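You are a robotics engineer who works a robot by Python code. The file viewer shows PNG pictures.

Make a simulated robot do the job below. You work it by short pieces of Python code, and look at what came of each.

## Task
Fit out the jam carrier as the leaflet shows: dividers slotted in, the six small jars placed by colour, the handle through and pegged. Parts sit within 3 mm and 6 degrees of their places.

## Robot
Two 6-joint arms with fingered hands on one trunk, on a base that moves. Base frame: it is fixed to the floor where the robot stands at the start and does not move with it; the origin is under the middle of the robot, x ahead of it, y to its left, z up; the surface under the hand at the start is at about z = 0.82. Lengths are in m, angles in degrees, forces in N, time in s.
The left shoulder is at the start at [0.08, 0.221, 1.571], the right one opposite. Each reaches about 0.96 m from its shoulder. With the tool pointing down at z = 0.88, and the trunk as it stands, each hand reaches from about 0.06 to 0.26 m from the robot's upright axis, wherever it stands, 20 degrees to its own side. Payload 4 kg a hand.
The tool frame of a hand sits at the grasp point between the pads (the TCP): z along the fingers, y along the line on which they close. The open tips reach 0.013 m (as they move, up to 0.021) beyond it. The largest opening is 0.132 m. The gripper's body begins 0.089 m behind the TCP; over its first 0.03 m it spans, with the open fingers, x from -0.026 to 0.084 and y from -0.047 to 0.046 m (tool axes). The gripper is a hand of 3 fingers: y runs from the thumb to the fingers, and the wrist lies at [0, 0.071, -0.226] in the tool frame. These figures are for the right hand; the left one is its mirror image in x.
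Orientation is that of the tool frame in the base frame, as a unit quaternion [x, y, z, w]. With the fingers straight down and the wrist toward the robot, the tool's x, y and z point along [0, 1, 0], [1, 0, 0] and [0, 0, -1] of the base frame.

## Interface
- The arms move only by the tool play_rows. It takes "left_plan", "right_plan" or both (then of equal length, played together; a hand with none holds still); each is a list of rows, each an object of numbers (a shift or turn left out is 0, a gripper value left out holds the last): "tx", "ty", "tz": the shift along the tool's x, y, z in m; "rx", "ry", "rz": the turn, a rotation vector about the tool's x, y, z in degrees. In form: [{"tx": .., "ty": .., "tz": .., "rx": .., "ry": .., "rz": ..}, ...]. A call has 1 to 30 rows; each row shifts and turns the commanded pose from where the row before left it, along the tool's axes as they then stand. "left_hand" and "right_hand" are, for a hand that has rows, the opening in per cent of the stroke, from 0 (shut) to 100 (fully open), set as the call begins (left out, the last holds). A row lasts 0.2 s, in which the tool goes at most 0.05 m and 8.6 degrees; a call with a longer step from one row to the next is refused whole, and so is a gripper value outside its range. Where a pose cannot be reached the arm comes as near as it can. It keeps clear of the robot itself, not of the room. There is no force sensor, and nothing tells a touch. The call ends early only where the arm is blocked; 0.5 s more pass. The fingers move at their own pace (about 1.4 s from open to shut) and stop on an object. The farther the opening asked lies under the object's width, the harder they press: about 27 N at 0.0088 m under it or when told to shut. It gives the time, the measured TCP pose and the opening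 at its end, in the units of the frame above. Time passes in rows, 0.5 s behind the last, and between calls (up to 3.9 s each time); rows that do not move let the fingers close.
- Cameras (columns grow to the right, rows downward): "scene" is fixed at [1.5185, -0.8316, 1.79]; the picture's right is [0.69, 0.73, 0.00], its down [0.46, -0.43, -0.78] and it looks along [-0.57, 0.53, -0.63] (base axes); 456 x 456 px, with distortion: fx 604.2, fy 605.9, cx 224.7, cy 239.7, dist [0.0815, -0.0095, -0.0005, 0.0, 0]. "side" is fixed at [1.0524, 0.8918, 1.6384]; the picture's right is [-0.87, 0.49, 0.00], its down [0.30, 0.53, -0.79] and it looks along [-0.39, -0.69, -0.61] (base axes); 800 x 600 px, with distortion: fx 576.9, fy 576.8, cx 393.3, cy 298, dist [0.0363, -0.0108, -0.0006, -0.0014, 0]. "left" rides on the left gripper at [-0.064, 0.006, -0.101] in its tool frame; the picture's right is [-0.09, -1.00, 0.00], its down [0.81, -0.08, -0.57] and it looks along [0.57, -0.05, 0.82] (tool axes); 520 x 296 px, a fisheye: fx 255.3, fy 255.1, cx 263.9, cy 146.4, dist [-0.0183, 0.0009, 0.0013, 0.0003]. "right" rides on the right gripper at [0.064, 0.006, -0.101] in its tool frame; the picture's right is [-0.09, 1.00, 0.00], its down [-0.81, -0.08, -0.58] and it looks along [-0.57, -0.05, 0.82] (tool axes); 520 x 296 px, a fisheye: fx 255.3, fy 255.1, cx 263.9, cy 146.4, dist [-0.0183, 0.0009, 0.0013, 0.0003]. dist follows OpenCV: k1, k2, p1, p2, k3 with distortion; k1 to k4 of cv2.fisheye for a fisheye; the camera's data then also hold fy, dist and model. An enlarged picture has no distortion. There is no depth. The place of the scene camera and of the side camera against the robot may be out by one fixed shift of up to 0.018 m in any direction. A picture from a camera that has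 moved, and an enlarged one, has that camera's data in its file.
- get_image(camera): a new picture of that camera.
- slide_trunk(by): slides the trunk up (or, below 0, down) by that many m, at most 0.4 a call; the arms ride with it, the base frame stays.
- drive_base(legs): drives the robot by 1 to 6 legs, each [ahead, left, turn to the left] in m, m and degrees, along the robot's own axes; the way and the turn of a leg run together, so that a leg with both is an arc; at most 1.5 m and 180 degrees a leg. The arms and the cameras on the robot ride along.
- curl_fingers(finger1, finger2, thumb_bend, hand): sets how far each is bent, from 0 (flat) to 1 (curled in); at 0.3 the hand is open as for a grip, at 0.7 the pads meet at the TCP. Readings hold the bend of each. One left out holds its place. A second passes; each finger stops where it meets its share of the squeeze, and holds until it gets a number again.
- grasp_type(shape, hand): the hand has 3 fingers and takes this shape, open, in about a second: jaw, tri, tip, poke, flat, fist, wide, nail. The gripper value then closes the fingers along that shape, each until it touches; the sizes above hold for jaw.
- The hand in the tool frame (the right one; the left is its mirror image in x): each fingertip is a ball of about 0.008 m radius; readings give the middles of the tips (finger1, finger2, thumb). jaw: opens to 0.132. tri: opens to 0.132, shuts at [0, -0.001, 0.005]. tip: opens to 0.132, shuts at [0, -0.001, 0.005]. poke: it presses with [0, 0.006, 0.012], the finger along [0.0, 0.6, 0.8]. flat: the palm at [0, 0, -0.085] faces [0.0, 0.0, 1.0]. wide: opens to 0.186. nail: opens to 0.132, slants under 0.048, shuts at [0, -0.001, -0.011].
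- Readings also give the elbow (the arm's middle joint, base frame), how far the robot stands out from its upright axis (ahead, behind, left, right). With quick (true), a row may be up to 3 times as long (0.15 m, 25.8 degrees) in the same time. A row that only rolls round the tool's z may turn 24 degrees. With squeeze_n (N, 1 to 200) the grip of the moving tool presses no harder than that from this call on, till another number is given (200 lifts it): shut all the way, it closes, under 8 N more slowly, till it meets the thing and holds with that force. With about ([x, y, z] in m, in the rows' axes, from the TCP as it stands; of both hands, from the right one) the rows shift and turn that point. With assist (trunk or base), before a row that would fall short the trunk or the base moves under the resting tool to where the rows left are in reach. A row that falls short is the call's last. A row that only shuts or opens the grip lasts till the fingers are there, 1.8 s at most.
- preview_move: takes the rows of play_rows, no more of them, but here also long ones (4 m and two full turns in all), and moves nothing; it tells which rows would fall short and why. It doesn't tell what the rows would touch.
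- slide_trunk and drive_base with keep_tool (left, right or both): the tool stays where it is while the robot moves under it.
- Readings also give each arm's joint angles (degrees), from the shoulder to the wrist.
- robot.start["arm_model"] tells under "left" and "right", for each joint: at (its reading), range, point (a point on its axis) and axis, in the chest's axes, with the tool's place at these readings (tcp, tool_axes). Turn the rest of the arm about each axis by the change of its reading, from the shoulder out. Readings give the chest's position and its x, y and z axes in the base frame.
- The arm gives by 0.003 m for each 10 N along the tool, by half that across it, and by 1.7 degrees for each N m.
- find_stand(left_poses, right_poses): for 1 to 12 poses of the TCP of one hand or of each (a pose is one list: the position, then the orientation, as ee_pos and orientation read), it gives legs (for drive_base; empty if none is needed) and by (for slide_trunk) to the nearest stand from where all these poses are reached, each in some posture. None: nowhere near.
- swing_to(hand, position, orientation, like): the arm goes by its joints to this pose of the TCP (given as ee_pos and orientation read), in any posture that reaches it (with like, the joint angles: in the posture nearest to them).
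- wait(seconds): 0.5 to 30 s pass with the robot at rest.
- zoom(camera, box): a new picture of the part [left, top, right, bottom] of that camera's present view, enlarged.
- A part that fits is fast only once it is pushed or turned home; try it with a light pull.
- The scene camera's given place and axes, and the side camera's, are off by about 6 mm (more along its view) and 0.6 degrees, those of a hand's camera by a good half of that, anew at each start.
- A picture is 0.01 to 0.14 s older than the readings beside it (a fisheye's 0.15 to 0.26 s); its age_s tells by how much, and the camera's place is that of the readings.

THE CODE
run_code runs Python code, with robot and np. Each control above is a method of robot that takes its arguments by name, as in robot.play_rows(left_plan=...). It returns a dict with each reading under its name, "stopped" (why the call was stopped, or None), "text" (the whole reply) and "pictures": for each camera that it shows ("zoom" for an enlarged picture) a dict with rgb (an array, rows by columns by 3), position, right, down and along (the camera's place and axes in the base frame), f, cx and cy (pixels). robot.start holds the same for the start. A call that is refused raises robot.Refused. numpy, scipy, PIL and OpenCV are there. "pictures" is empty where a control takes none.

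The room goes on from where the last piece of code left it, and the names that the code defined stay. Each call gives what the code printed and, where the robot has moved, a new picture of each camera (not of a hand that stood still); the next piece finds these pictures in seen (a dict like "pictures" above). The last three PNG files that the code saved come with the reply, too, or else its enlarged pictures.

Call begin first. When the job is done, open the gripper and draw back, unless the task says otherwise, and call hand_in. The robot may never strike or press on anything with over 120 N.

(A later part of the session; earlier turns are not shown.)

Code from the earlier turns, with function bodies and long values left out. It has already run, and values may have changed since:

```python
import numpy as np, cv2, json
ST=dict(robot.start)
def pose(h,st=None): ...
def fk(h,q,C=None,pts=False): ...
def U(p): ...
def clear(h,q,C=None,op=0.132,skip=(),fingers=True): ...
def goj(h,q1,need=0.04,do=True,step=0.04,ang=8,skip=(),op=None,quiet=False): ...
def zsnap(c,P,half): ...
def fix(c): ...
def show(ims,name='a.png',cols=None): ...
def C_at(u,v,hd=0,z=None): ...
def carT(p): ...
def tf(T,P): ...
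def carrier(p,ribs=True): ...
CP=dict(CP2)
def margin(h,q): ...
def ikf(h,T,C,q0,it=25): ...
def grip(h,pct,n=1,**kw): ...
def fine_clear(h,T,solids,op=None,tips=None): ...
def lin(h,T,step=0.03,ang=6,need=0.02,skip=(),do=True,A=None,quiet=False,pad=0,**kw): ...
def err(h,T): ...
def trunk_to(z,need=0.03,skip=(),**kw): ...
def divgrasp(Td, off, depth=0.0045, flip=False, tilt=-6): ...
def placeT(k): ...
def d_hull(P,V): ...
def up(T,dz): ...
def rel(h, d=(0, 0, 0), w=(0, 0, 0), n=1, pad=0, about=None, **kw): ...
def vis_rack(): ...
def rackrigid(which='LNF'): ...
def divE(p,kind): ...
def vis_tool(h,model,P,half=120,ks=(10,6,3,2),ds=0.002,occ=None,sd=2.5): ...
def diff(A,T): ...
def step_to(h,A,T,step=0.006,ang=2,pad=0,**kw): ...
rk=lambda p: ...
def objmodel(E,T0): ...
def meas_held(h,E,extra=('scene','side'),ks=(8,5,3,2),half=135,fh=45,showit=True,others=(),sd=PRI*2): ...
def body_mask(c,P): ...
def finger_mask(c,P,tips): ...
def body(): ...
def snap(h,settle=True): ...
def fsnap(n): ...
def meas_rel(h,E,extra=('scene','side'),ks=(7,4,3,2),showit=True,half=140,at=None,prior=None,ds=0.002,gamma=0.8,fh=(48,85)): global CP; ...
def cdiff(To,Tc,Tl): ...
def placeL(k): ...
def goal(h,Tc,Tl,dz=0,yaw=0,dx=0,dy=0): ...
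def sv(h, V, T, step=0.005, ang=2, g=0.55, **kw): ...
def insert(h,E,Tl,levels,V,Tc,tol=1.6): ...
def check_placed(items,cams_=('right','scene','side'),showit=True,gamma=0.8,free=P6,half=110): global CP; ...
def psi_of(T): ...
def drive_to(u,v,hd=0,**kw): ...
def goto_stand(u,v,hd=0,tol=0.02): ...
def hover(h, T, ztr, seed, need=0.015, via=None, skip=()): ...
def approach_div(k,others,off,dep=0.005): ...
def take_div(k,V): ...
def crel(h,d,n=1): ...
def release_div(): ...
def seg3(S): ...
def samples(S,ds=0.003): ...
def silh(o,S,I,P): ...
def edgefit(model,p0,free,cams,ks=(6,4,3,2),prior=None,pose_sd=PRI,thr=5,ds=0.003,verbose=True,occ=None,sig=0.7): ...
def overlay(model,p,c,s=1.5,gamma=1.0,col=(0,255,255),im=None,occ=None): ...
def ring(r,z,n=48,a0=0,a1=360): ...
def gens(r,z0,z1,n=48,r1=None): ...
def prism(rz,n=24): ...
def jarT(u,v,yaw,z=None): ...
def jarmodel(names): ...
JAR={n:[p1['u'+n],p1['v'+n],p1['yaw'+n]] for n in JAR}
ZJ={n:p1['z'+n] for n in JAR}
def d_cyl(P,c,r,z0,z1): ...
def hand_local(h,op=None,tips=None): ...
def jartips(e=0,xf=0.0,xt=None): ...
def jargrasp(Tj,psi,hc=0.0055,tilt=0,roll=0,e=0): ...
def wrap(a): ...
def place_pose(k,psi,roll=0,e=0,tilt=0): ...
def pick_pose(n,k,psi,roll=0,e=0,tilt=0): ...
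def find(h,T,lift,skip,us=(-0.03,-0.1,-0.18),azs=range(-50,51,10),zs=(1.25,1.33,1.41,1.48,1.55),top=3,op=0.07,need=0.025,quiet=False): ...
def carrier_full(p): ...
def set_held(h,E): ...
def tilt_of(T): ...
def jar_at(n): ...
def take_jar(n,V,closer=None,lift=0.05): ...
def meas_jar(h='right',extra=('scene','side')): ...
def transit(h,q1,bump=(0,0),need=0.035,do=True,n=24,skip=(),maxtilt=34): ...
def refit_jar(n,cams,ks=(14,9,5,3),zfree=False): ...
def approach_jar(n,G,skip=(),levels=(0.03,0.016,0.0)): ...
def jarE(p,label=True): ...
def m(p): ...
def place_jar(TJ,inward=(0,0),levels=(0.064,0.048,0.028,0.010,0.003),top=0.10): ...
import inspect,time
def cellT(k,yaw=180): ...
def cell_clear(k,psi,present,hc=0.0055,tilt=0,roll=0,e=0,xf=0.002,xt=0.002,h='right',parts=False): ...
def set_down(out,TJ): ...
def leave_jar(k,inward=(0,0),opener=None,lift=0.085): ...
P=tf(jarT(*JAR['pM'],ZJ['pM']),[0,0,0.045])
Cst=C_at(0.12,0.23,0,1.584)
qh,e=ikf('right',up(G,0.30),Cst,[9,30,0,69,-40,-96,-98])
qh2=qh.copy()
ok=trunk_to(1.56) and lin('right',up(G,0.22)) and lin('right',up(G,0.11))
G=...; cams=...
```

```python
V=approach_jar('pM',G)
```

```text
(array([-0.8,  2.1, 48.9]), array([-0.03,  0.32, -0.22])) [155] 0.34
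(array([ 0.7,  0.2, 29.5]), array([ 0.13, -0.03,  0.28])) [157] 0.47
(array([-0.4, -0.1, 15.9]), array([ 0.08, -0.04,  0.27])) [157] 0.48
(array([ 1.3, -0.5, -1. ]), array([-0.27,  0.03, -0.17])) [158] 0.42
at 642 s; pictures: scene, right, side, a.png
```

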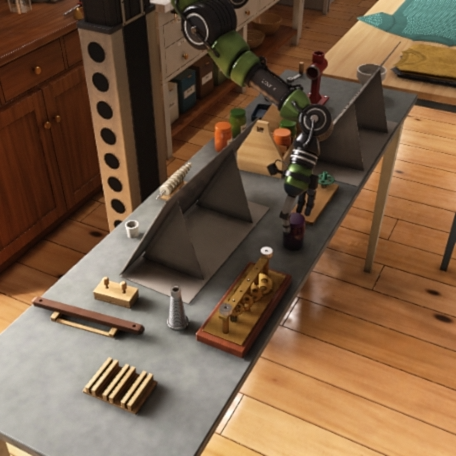

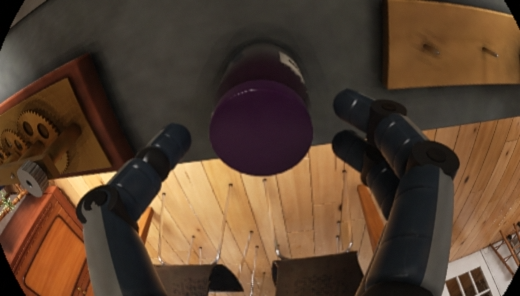

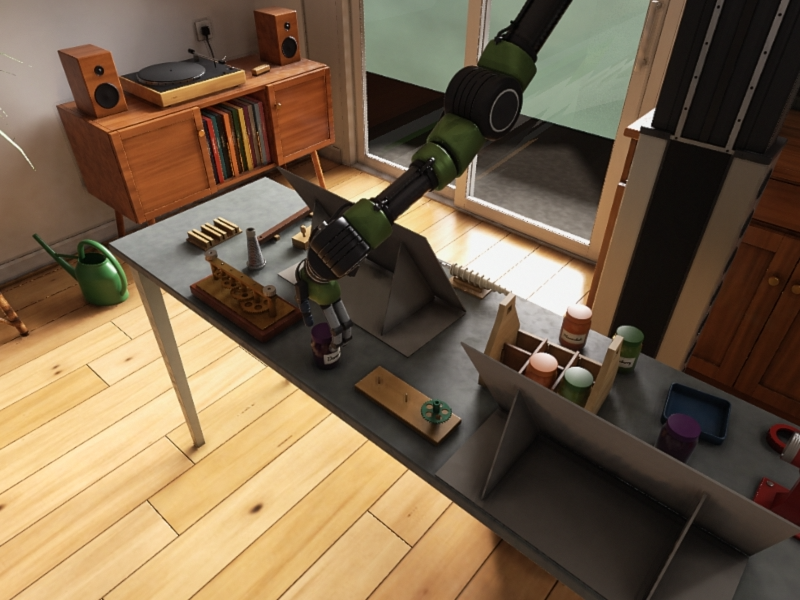

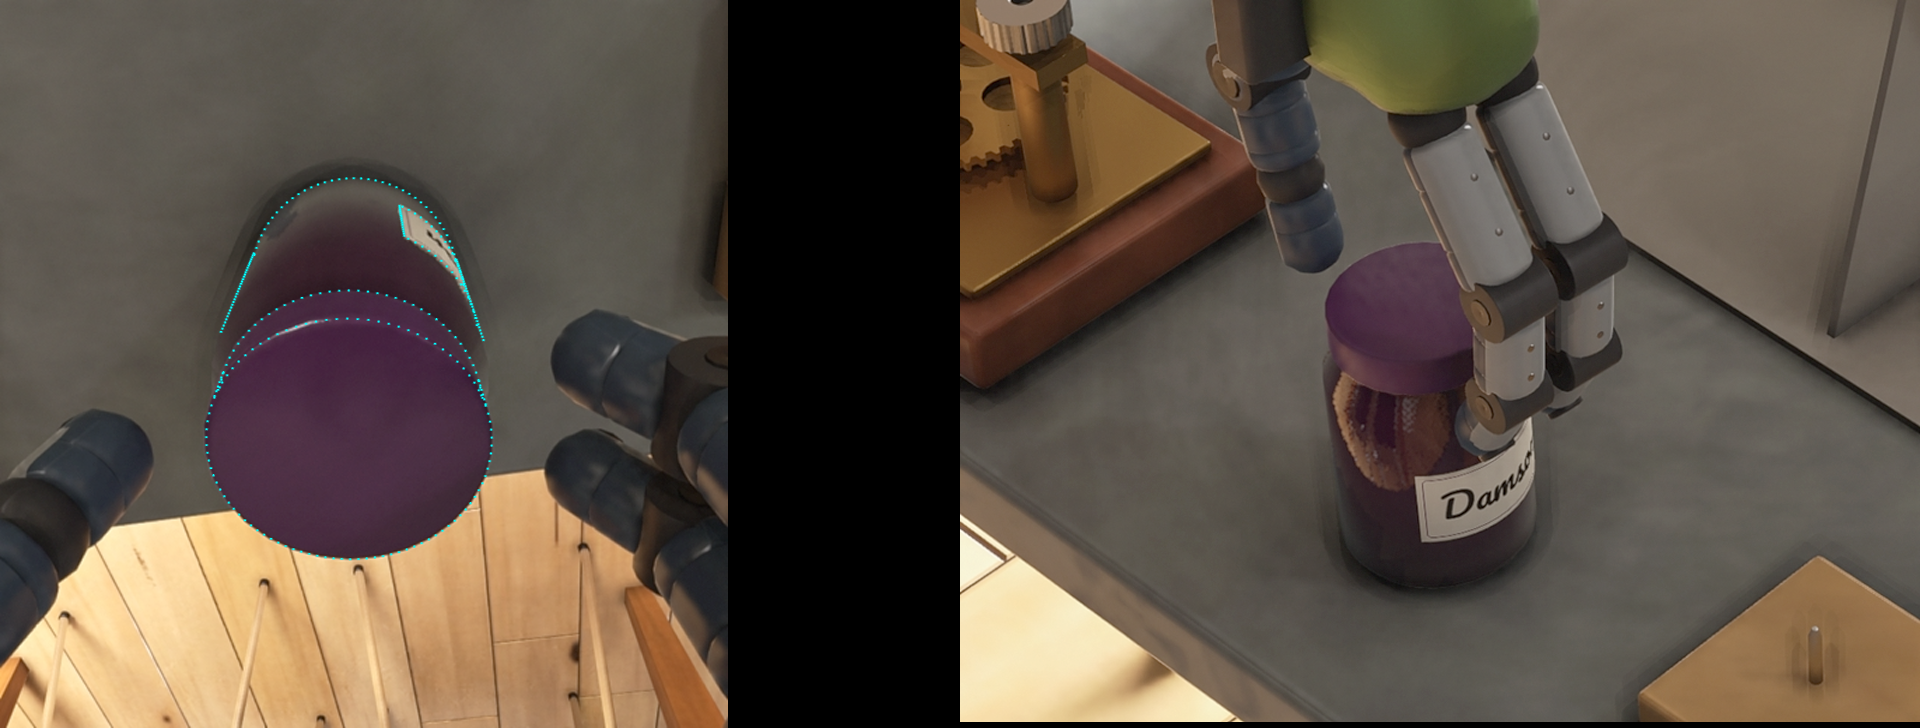

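```python
take_jar('pM',V)
TJ=cellT('BR');TJ[0,3]+=0.0005
Gp=goal('right',carT(CP),TJ,0)
res=find('right',Gp,0.19,('carrier','table'),zs=(1.33,1.41,1.48),top=6)
```

```text
[[0.0117, 0.0268, 0.0045], [-0.012, 0.027, 0.005], [-0.0003, -0.0286, 0.0031]] 0.0417 [0.58, 0.58, 0.57]
pts [120, 103, 135] med px 0.40 {'x': (-0.0002, 0.0008), 'y': (0.0003, 0.0008), 'z': (0.0002, 0.0007), 'rol': (0.3817, 0.1089), 'pit': (0.8325, 0.1324), 'yaw': (0.2154, 0.2173)}
lid centre in hand [ 1.1  0.9 -2.3] tilt 0.8
   m27 -0.03 -0.07 1.41 [ -44   45    0   45  -31  -65 -125] [ -44   51    0   67  -28  -88 -139] 0.037 stand2
   m26 -0.03 0.8 1.41 [ 43  43   0  49  27 -63 134] [ 43  49   0  70  24 -87 146] 0.037 stand2
   m24 -0.1 0.03 1.41 [ -33   44    0   47  -26  -60 -137] [ -33   50    0   69  -22  -85 -148] 0.037 stand2
   m24 -0.03 0.07 1.48 [ -34   27    0   64  -26  -61 -136] [ -34   33    0   88  -22  -87 -148] 0.037 stand2
   m21 -0.1 0.03 1.33 [ -33   44    0   60  -23  -72 -143] [ -33   56    0   70  -22  -93 -151] 0.037 stand2
   m20 -0.03 0.8 1.33 [ 43  44   0  61  25 -74 140] [ 43  56   0  71  24 -95 149] 0.037 stand2
at 648 s; pictures: scene, right, side, a.png
```

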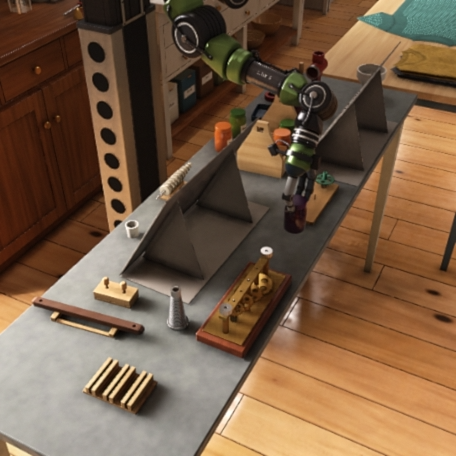

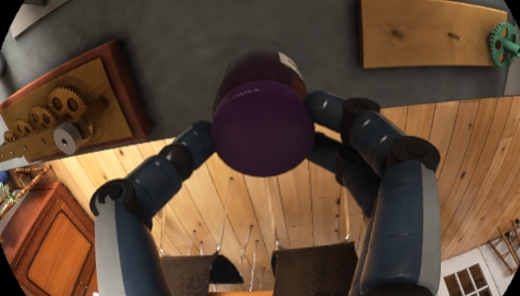

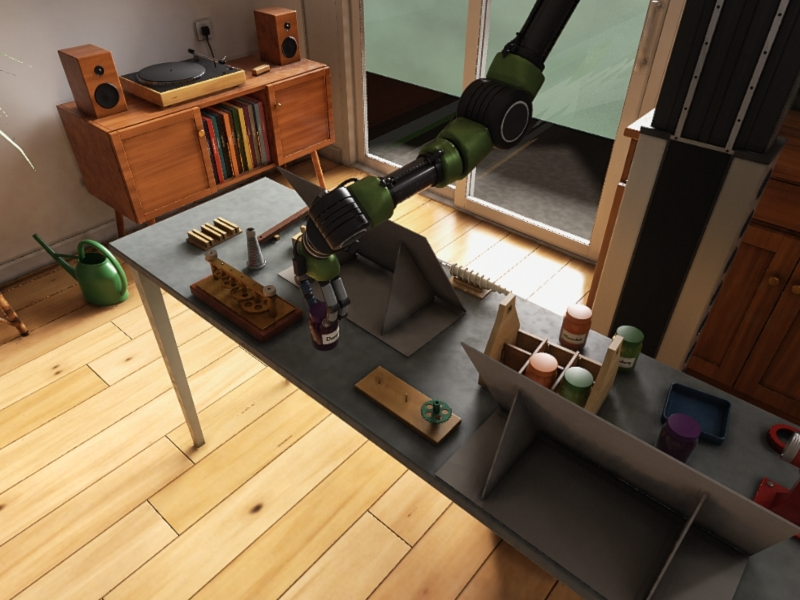

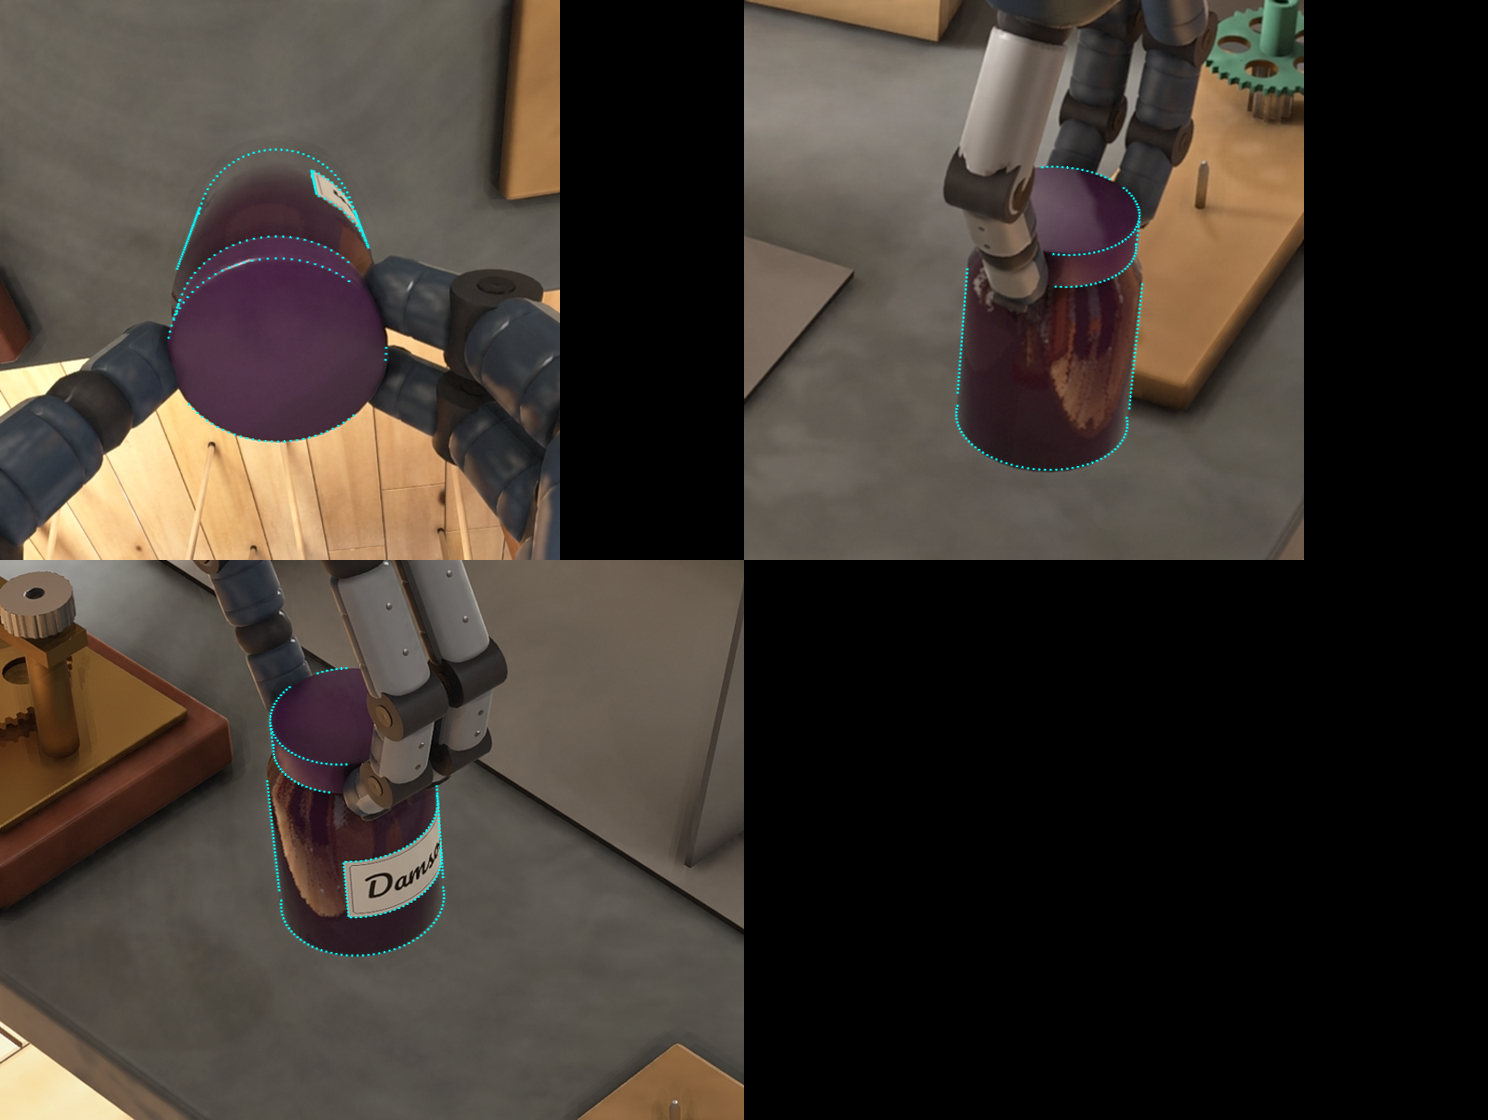

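```python
ok=lin('right',up(pose('right'),0.19)) and trunk_to(1.585)
q1,e=ikf('right',up(Gp,0.26),C_at(-0.03,0.07,0,1.48),[-34,33,0,88,-22,-87,-148]);print(np.round(q1),e,margin('right',q1))
if ok:
    qm=q1.copy();qm[0]=9;qm[1]+=2
    ok=transit('right',qm,do=True,need=0.05)
print(U(pose('right')[:3,3]))
if ok: ok=goto_stand(-0.03,0.07)
if ok: ok=goj('right',q1,need=0.05)
print(ok)
```

```text
lin rows 7 margin 10 clear 0.063 ('stand1', np.int64(4)) [  10.   33.    0.   81.  -42. -105. -109.]
  err mm/deg (array([-1.3, -1.6, -0.9]), array([ 0.09, -0.14,  0.  ]))
trunk 1.5824 clear 0.116
[ -34.   38.    0.   92.  -22.  -96. -152.] 0.00015469264818520476 19.163265378857602
transit rows 24 clear 0.128 stand1 max tilt 2
  at [9.0, 39.9, 0.0, 91.6, -22.6, -96.0, -151.9]
[ 0.8036 -0.121   1.292 ]
drive clear (np.float64(0.1268736239407253), 'stand1', np.int64(149), 'right', np.float64(1.0))
base [-0.0298  0.072  -0.3   ]
rows 12 clear (np.float64(0.11316664914268122), 'stand1', np.int64(149))
right [-34.1, 37.6, 0.0, 92.3, -22.5, -96.0, -152.0] [0.5731 0.1522 1.2711]
{'stopped': None, 'text': "t: 661.7\nleft_ee_pos: [0.1061, 0.841, 1.4895]\nleft_orientation: [0.072, 0.494, 0.858, 0.122]\nleft_opening: 0.1319\nleft_shape: jaw\nleft_bend: [0.3, 0.3, 0.3]\nleft_fingertips: [[-0.0126, 0.0744, 0.0049], [0.0122, 0.0747, 0.0053], [0.0009, -0.0747, 0.0038]]\nleft_joint angles: [55.2, 5.9, 0.0, 131.5, 0.6, -57.2, -0.5]\nleft_elbow: [-0.0287, 0.3655, 1.2115]\nright_ee_pos: [0.4894, 0.3348, 1.2711]\nright_orientation: [0.799, -0.602, -0.005, 0.004]\nright_opening: 0.0417\nright_shape: jaw\nright_bend: [0.59, 0.59, 0.57]\nright_fingertips: [[0.0119, 0.0269, 0.0044], [-0.0121, 0.0264, 0.0038], [-0.0002, -0.0294, 0.004]]\nright_joint angles: [-34.1, 37.6, 0.0, 92.3, -22.5, -96.0, -152.0]\nright_elbow: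 [0.2473, 0.0815, 1.3108]\nright joints allow a turn about the tool's z of: [50.0, -20.0]\ntrunk travel left (down, up): [-0.835, 0.005]\nrobot x, y, heading: [-0.052, 0.058, 19.2]\nstands out: [0.674, 0.29, 0.735, 0.317]\nchest position: [-0.0514, 0.0616, 1.5821]\nchest axes: [[0.945, 0.3269, -0.0023], [-0.3269, 0.945, -0.0019], [0.0016, 0.0025, 1.0]]", 't': 661.7, 'left_ee_pos': [0.1061, 0.841, 1.4895], 'left_orientation': [0.072, 0.494, 0.858, 0.122], 'left_opening': 0.1319, 'left_shape': 'jaw', 'left_bend': [0.3, 0.3, 0.3], 'left_fingertips': [[-0.0126, 0.0744, 0.0049], [0.0122, 0.0747, 0.0053], [0.0009, -0.0747, 0.0038]], 'left_joint angles': [55.2, 5.9, 0.0, 131.5, 0.6, -57.2, -0.5], 'left_elbow': [-0.0287, 0.3655, 1.2115], 'right_ee_pos': [0.4894, 0.3348, 1.2711], 'right_orientation': [0.799, -0.602, -0.005, 0.004], 'right_opening': 0.0417, 'right_shape': 'jaw', 'right_bend': [0.59, 0.59, 0.57], 'right_fingertips': [[0.0119, 0.0269, 0.0044], [-0.0121, 0.0264, 0.0038], [-0.0002, -0.0294, 0.004]], 'right_joint angles': [-34.1, 37.6, 0.0, 92.3, -22.5, -96.0, -152.0], 'right_elbow': [0.2473, 0.0815, 1.3108], "right joints allow a turn about the tool's z of": [50.0, -20.0], 'trunk travel left (down, up)': [-0.835, 0.005], 'robot x, y, heading': [-0.052, 0.058, 19.2], 'stands out': [0.674, 0.29, 0.735, 0.317], 'chest position': [-0.0514, 0.0616, 1.5821], 'chest axes': [[0.945, 0.3269, -0.0023], [-0.3269, 0.945, -0.0019], [0.0016, 0.0025, 1.0]], 'pictures': {}}
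at 662 s; pictures: scene, right, left, side
```

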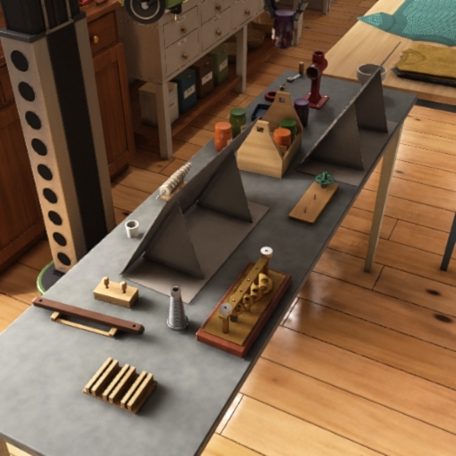

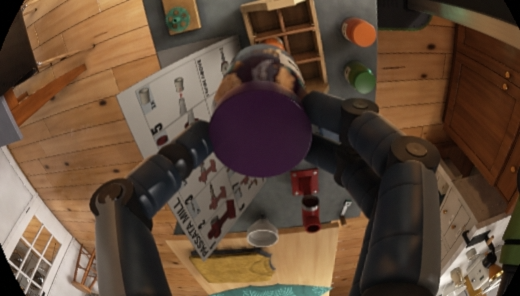

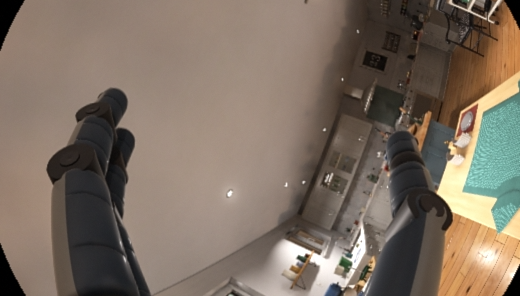

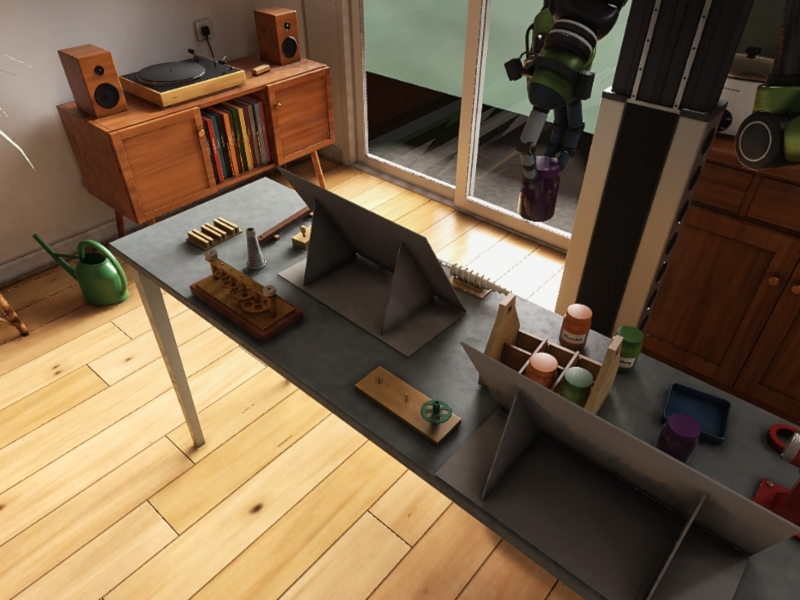

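```python
src=inspect.getsource(place_jar).replace("meas_rel('right',EJ,showit=False)","meas_rel('right',EJ,showit=False,prior=dict(yaw=0.25))").replace("yaw=1.5,x=0.003","yaw=0.7,x=0.003")
exec(src)
Gh=goal('right',carT(CP),TJ,0.19,0,0,0.004)
ok=hover('right',Gh,1.48,[-34,33,0,88,-22,-87,-148],need=0.01)
if ok:
    out=place_jar(TJ,inward=(0,0.004))
    V,To,Tc=out;print(fine_clear('right',V,[tf(Tc@np.linalg.inv(carT(CP)),x) for x in carrier(CP,False)[1]],tips=ST['right_fingertips']))
```

```text
hover q [ -34.   33.    0.   88.  -22.  -87. -149.] 0.0
trunk 1.4819 clear 0.029
carrier moved [-0.3  1.2] -0.02 | slip in hand [0.7 0.  0. ] [-0.  -1.3  0.2]
(array([  4.5,   0. , 185.9]), array([-0.12,  1.61,  0.04])) [1054, 1200, 1336] 0.34
carrier moved [-0.2 -0.1] 0.01 | slip in hand [ 0.1 -0.1 -0.1] [-0.2 -0.  -0. ]
0.186 (array([ -0. ,   3.5, 185. ]), array([0.16, 0.03, 0.01])) [1055, 1196, 1371] 0.34
carrier moved [ 0.6 -0.7] -0.01 | slip in hand [-0.4 -0.3 -0.1] [-0.2  0.4 -0. ]
0.1 (array([-0. ,  4.3, 98.8]), array([ 0.3 , -0.35, -0.01])) [1086, 1141, 1194] 0.3
carrier moved [-0.2  0.1] -0.01 | slip in hand [-0.4 -0.3 -0.3] [-0.1  0.4 -0.1]
(array([ 0.7,  4.2, 63.6]), array([ 0.2 , -0.18, -0.13]))
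carrier moved [-0.   0.8] -0.01 | slip in hand [-0.2 -0.1  0.1] [-0.1  0.2 -0.1]
0.064 (array([ 1. ,  0.8, 63.4]), array([ 0.33, -0.34, -0.19])) [1008, 1004, 1146] 0.3
carrier moved [0.  0.1] -0.0 | slip in hand [-0.   0.   0.1] [ 0.1 -0.1 -0.1]
0.048 (array([-0.5,  1.5, 48. ]), array([-0.01,  0.37,  0.16])) [952, 937, 1128] 0.31
carrier moved [0.4 0.1] -0.03 | slip in hand [-0.2 -0.5 -0.2] [-0.3  0.1 -0. ]
0.028 (array([ 1.2, -1.4, 29.4]), array([-0.01, -0.33,  0.12])) [865, 883, 1080] 0.32
carrier moved [-0.7 -0.9] 0.02 | slip in hand [0.1 0.1 0. ] [ 0.2 -0.  -0.1]
0.01 (array([ 0. , -0.3, 11.2]), array([-0.17, -0.33,  0.05])) [773, 886, 1071] 0.32
carrier moved [0.6 0.6] -0.02 | slip in hand [ 0.  -0.3 -0.1] [-0.3 -0.1 -0.1]
0.003 (array([-1.6,  0.1,  3.1]), array([ 0.36,  0.59, -0.04])) [659, 880, 1046] 0.31
(0.0119, 3, [0.0, -0.019, -0.114])
at 680 s; pictures: scene, right, left, side, a.png
```

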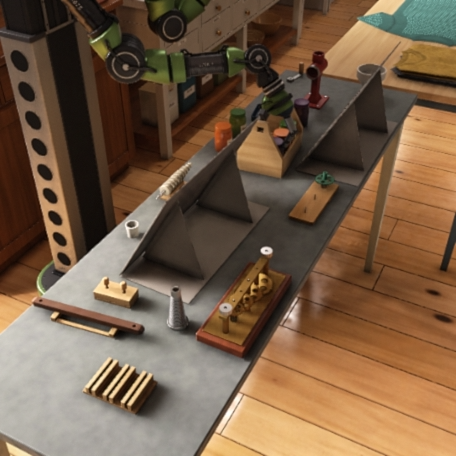

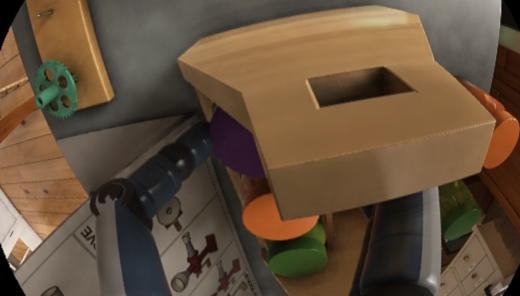

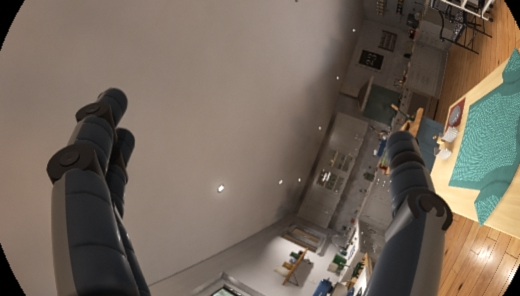

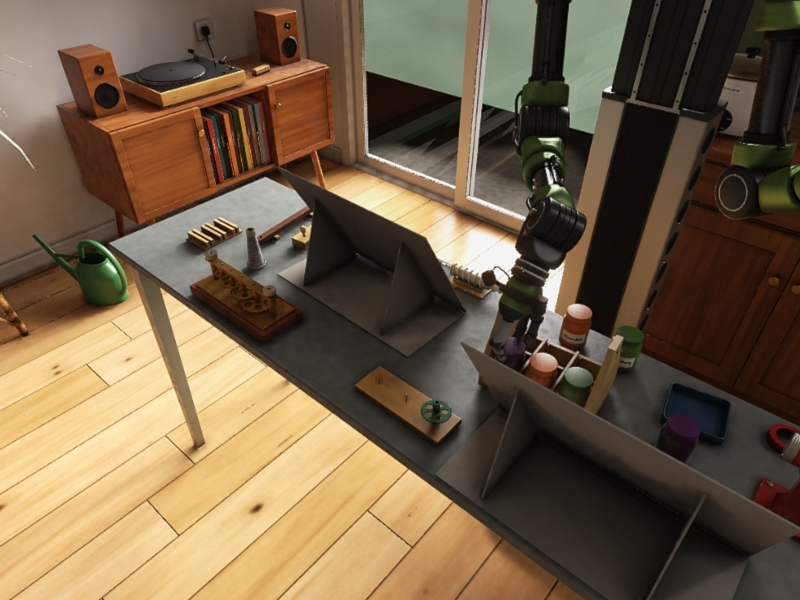

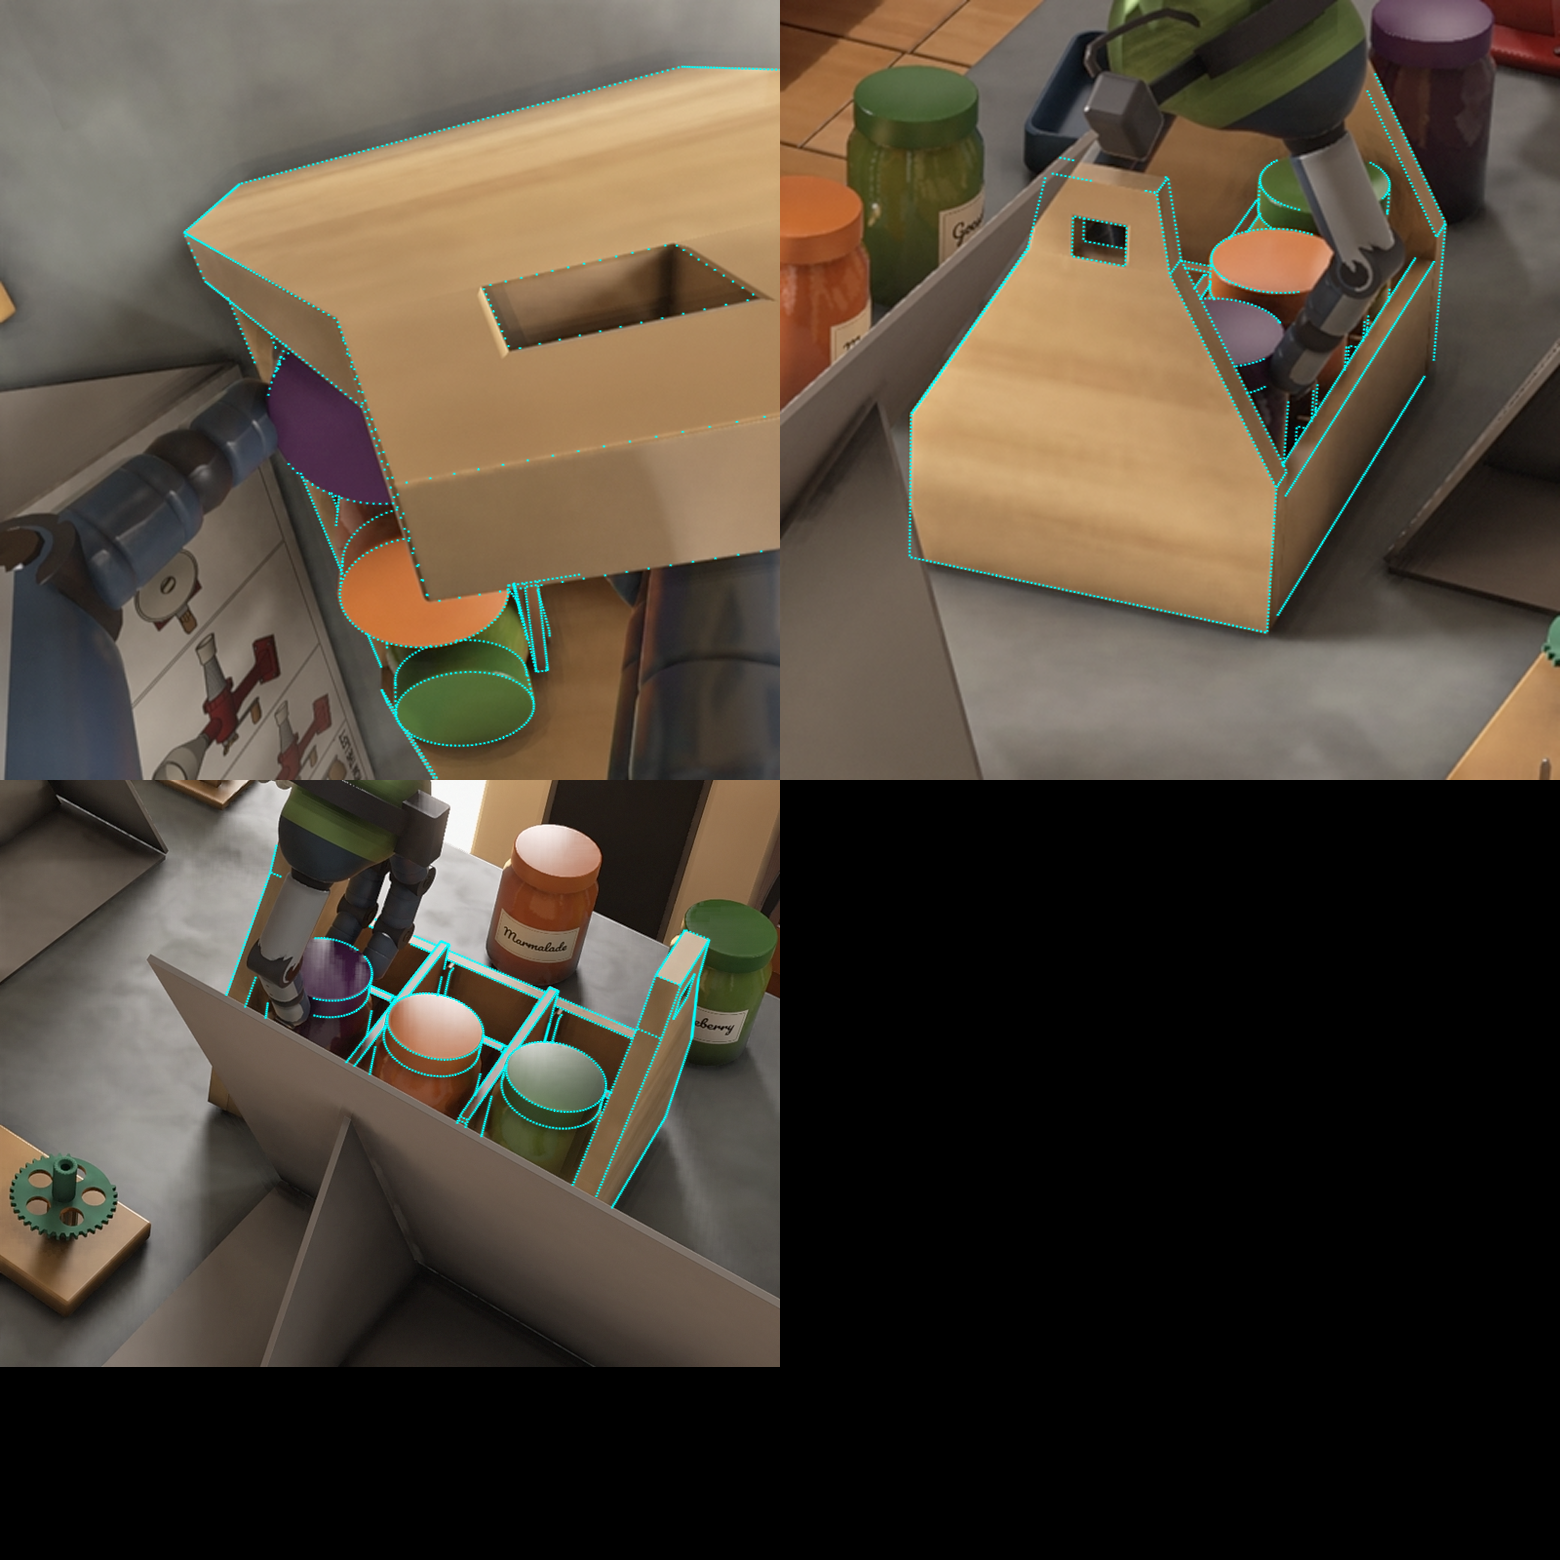

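```python
out=set_down(out,TJ);d=cdiff(out[1],out[2],TJ)
if d[0][2]<0.8 and np.abs(d[0][:2]).max()<1.6: leave_jar('BR',(0,0.005))
```

```text
carrier moved [0.1 0.4] -0.01 | slip in hand [ 0.1 -0.2  0. ] [-0.2 -0.  -0. ]
(array([0.5, 1. , 0.7]), array([ 0.18, -0.07, -0.09])) [630, 842, 1032] 0.31
carrier moved [ 0.2 -0. ] -0.0 | slip in hand [ 0. -0. -0.] [ 0.1  0.  -0. ]
(array([0.5, 0.5, 0.3]), array([ 0.14, -0.1 , -0.13])) [608, 820, 1025] 0.3
[[0.0124, 0.0349, 0.0043], [-0.0122, 0.0349, 0.0049], [0.0, -0.0362, 0.004]] 0.0549
carrier 0.531 0.2088 5.1
 item 0 {'x': 1.6, 'y': 0.1, 'z': 0.0, 'rol': 0.5, 'pit': -0.5, 'yaw': -0.2}
at 687 s; pictures: scene, right, side, a.png
```

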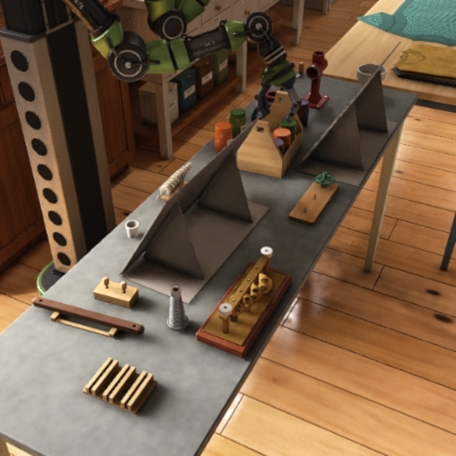

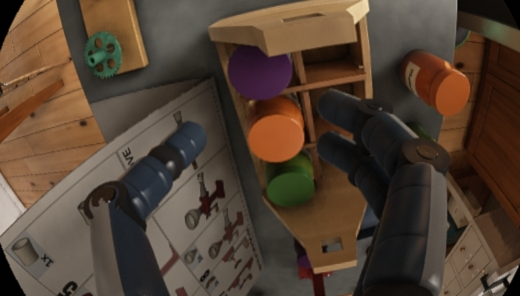

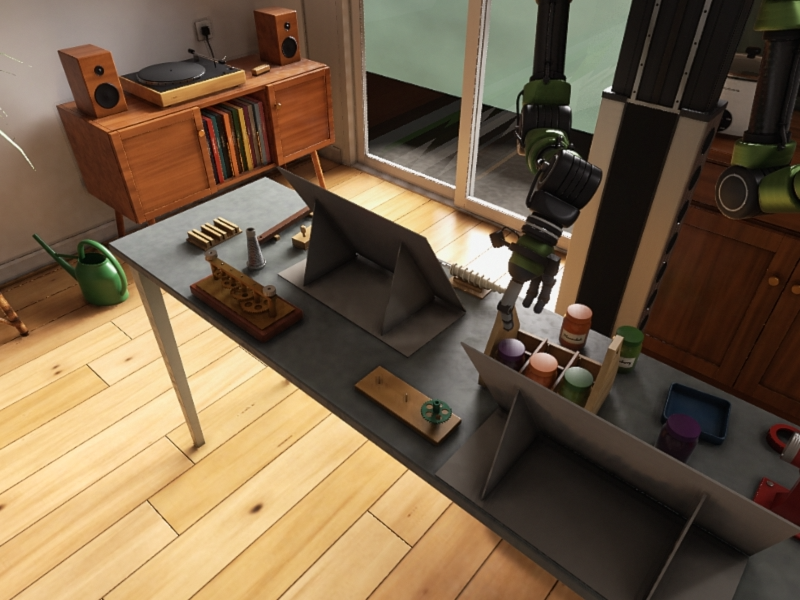

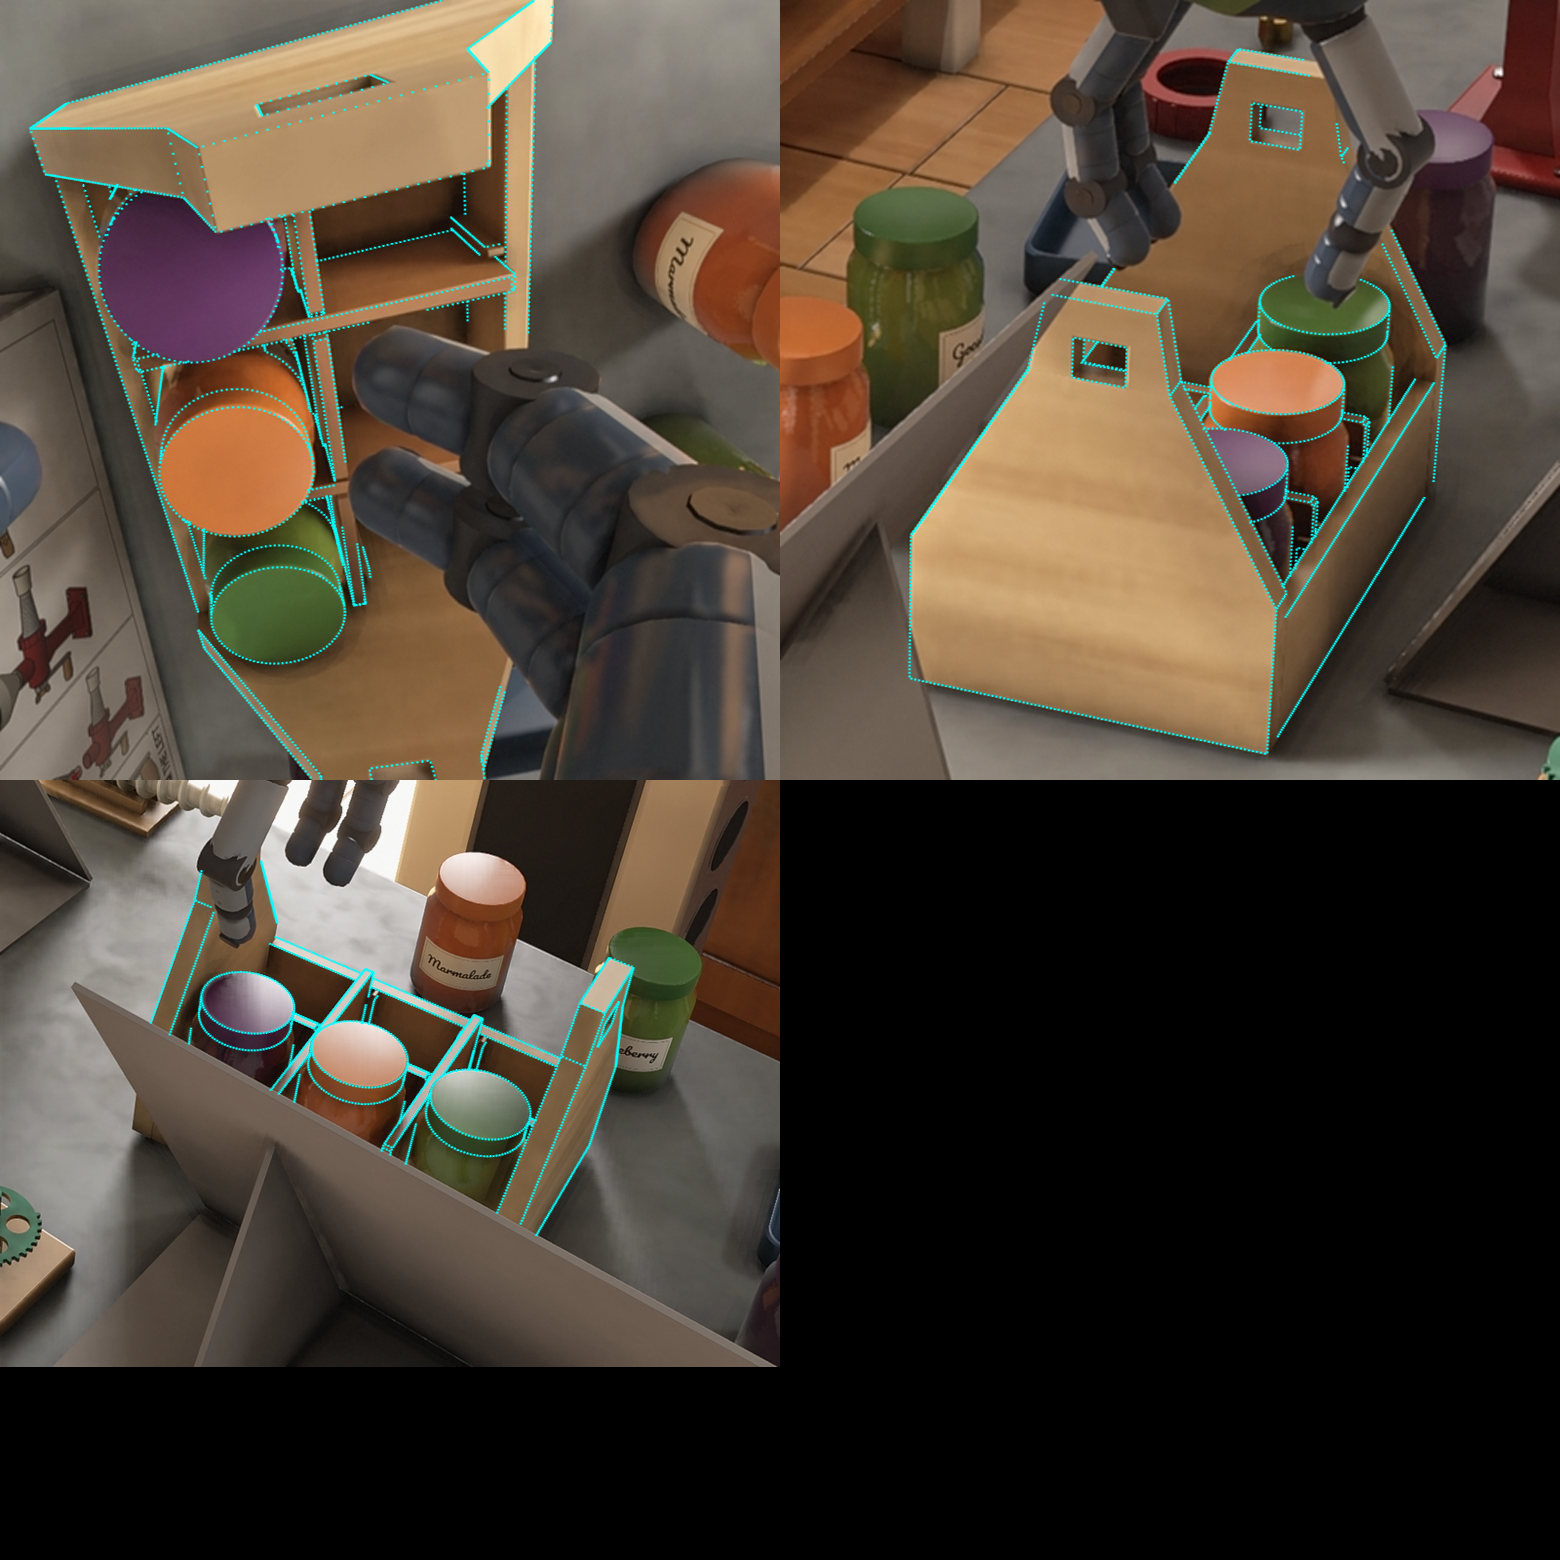

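```python
ok=trunk_to(1.585,need=0.0,skip=('carrier',))
ok=ok and lin('right',up(pose('right'),1.25-pose('right')[2,3]),skip=('carrier',))
back=['BL','BM','BR']
for psi in (80,90,100,110,230,240,250,260,270,280): print('FM',psi,cell_clear('FM',psi,back,parts=True,xf=0.005,xt=0.005),cell_clear('FM',psi,back,parts=True,xf=0,xt=0))
P=tf(jarT(*JAR['pL'],ZJ['pL']),[0,0,0.045])
for psi in (240,250,260,100):
    G=pick_pose('pL','FM',psi);print(psi,psi_of(G));find('right',G,0.12,('pL',),zs=(1.41,1.48,1.55),top=3,need=0.012)
    print('  place');find('right',place_pose('FM',psi),0.19,('carrier','table'),zs=(1.41,1.48),top=2)
```

```text
trunk 1.582 clear 0.108
lin rows 6 margin 21 clear 0.157 ('stand2', np.int64(49)) [ -35.   35.    0.   92.  -24.  -94. -151.]
  err mm/deg (array([0.7, 3.8, 1.3]), array([ 0.13, -0.19,  0.  ]))
FM 80 (np.float64(24.1), np.float64(15.7)) (np.float64(25.2), np.float64(17.5))
FM 90 (np.float64(23.3), np.float64(22.1)) (np.float64(25.2), np.float64(23.1))
FM 100 (np.float64(24.1), np.float64(26.7)) (np.float64(25.2), np.float64(28.6))
FM 110 (np.float64(25.2), np.float64(20.9)) (np.float64(25.2), np.float64(23.5))
FM 230 (np.float64(25.2), np.float64(14.2)) (np.float64(25.2), np.float64(15.3))
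FM 240 (np.float64(25.2), np.float64(16.5)) (np.float64(25.2), np.float64(19.7))
FM 250 (np.float64(25.2), np.float64(20.9)) (np.float64(25.2), np.float64(23.5))
FM 260 (np.float64(24.1), np.float64(26.7)) (np.float64(25.2), np.float64(28.6))
FM 270 (np.float64(23.3), np.float64(22.1)) (np.float64(25.2), np.float64(23.1))
FM 280 (np.float64(24.1), np.float64(15.7)) (np.float64(25.2), np.float64(17.5))
240 -118.40000000000003
   m38 -0.03 0.49 1.55 [-14  15   0  70  34 -60 121] [-14  14   0  90  29 -77 133] 0.035 mill
   m36 -0.1 0.57 1.55 [ -4  26   0  53  39 -61 108] [ -4  23   0  77  34 -79 122] 0.035 mill
   m34 -0.1 0.46 1.55 [-15  30   0  46  36 -52 117] [-15  26   0  73  30 -72 131] 0.035 mill
  place
   m28 -0.18 0.21 1.48 [-15  38   0  47  34 -61 119] [-15  40   0  75  30 -87 136] 0.054 oL
   m27 -0.18 0.08 1.41 [-26  47   0  42  28 -59 133] [-26  52   0  65  24 -84 145] 0.054 oL
250 -108.4
   m40 -0.03 0.39 1.55 [-24  23   0  58  35 -56 119] [-24  21   0  81  29 -74 132] 0.031 mill
   m34 -0.1 0.35 1.48 [-25  37   0  46  34 -58 122] [-25  36   0  68  29 -76 134] 0.031 mill
   m33 -0.03 0.49 1.55 [-13  17   0  67  37 -65 111] [-13  16   0  88  34 -82 123] 0.031 mill
  place
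   m26 -0.1 -0.01 1.41 [-36  43   0  49  28 -62 134] [-36  49   0  70  24 -86 146] 0.061 oL
   m25 -0.03 0.05 1.48 [-35  25   0  68  28 -63 134] [-35  31   0  91  24 -89 147] 0.061 oL
260 -98.4
   m38 -0.03 0.26 1.48 [-35  35   0  50  33 -59 123] [-35  35   0  71  29 -77 134] 0.029 mill
   m36 -0.03 0.39 1.55 [-24  25   0  54  38 -62 109] [-24  23   0  78  34 -79 122] 0.029 mill
   m29 -0.03 0.26 1.41 [-35  34   0  64  30 -70 130] [-35  37   0  78  28 -86 139] 0.029 mill
  place
   m27 -0.03 -0.11 1.41 [-46  49   0  39  29 -58 132] [-46  53   0  63  24 -83 145] 0.069 oL
   m26 -0.1 -0.01 1.41 [-35  45   0  45  33 -66 123] [-35  51   0  67  30 -89 137] 0.069 oL
100 101.60000000000001
   m29 -0.03 0.84 1.55 [  13   18    0   65  -39  -69 -105] [  13   17    0   87  -36  -86 -117] 0.031 mill
   m28 -0.1 0.76 1.55 [  3  31   0  45 -41 -70 -92] [   3   27    0   72  -38  -87 -107] 0.031 mill
   m27 -0.1 0.87 1.48 [  14   30    0   58  -37  -73 -109] [  14   31    0   77  -35  -88 -121] 0.031 mill
  place
   m25 -0.1 0.86 1.41 [  36   43    0   49  -27  -62 -135] [  36   49    0   69  -24  -86 -147] 0.063 gL
   m25 -0.03 0.8 1.48 [  35   25    0   68  -27  -63 -134] [  35   31    0   91  -24  -89 -147] 0.063 gL
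at 691 s; pictures: scene, right, left, side
```

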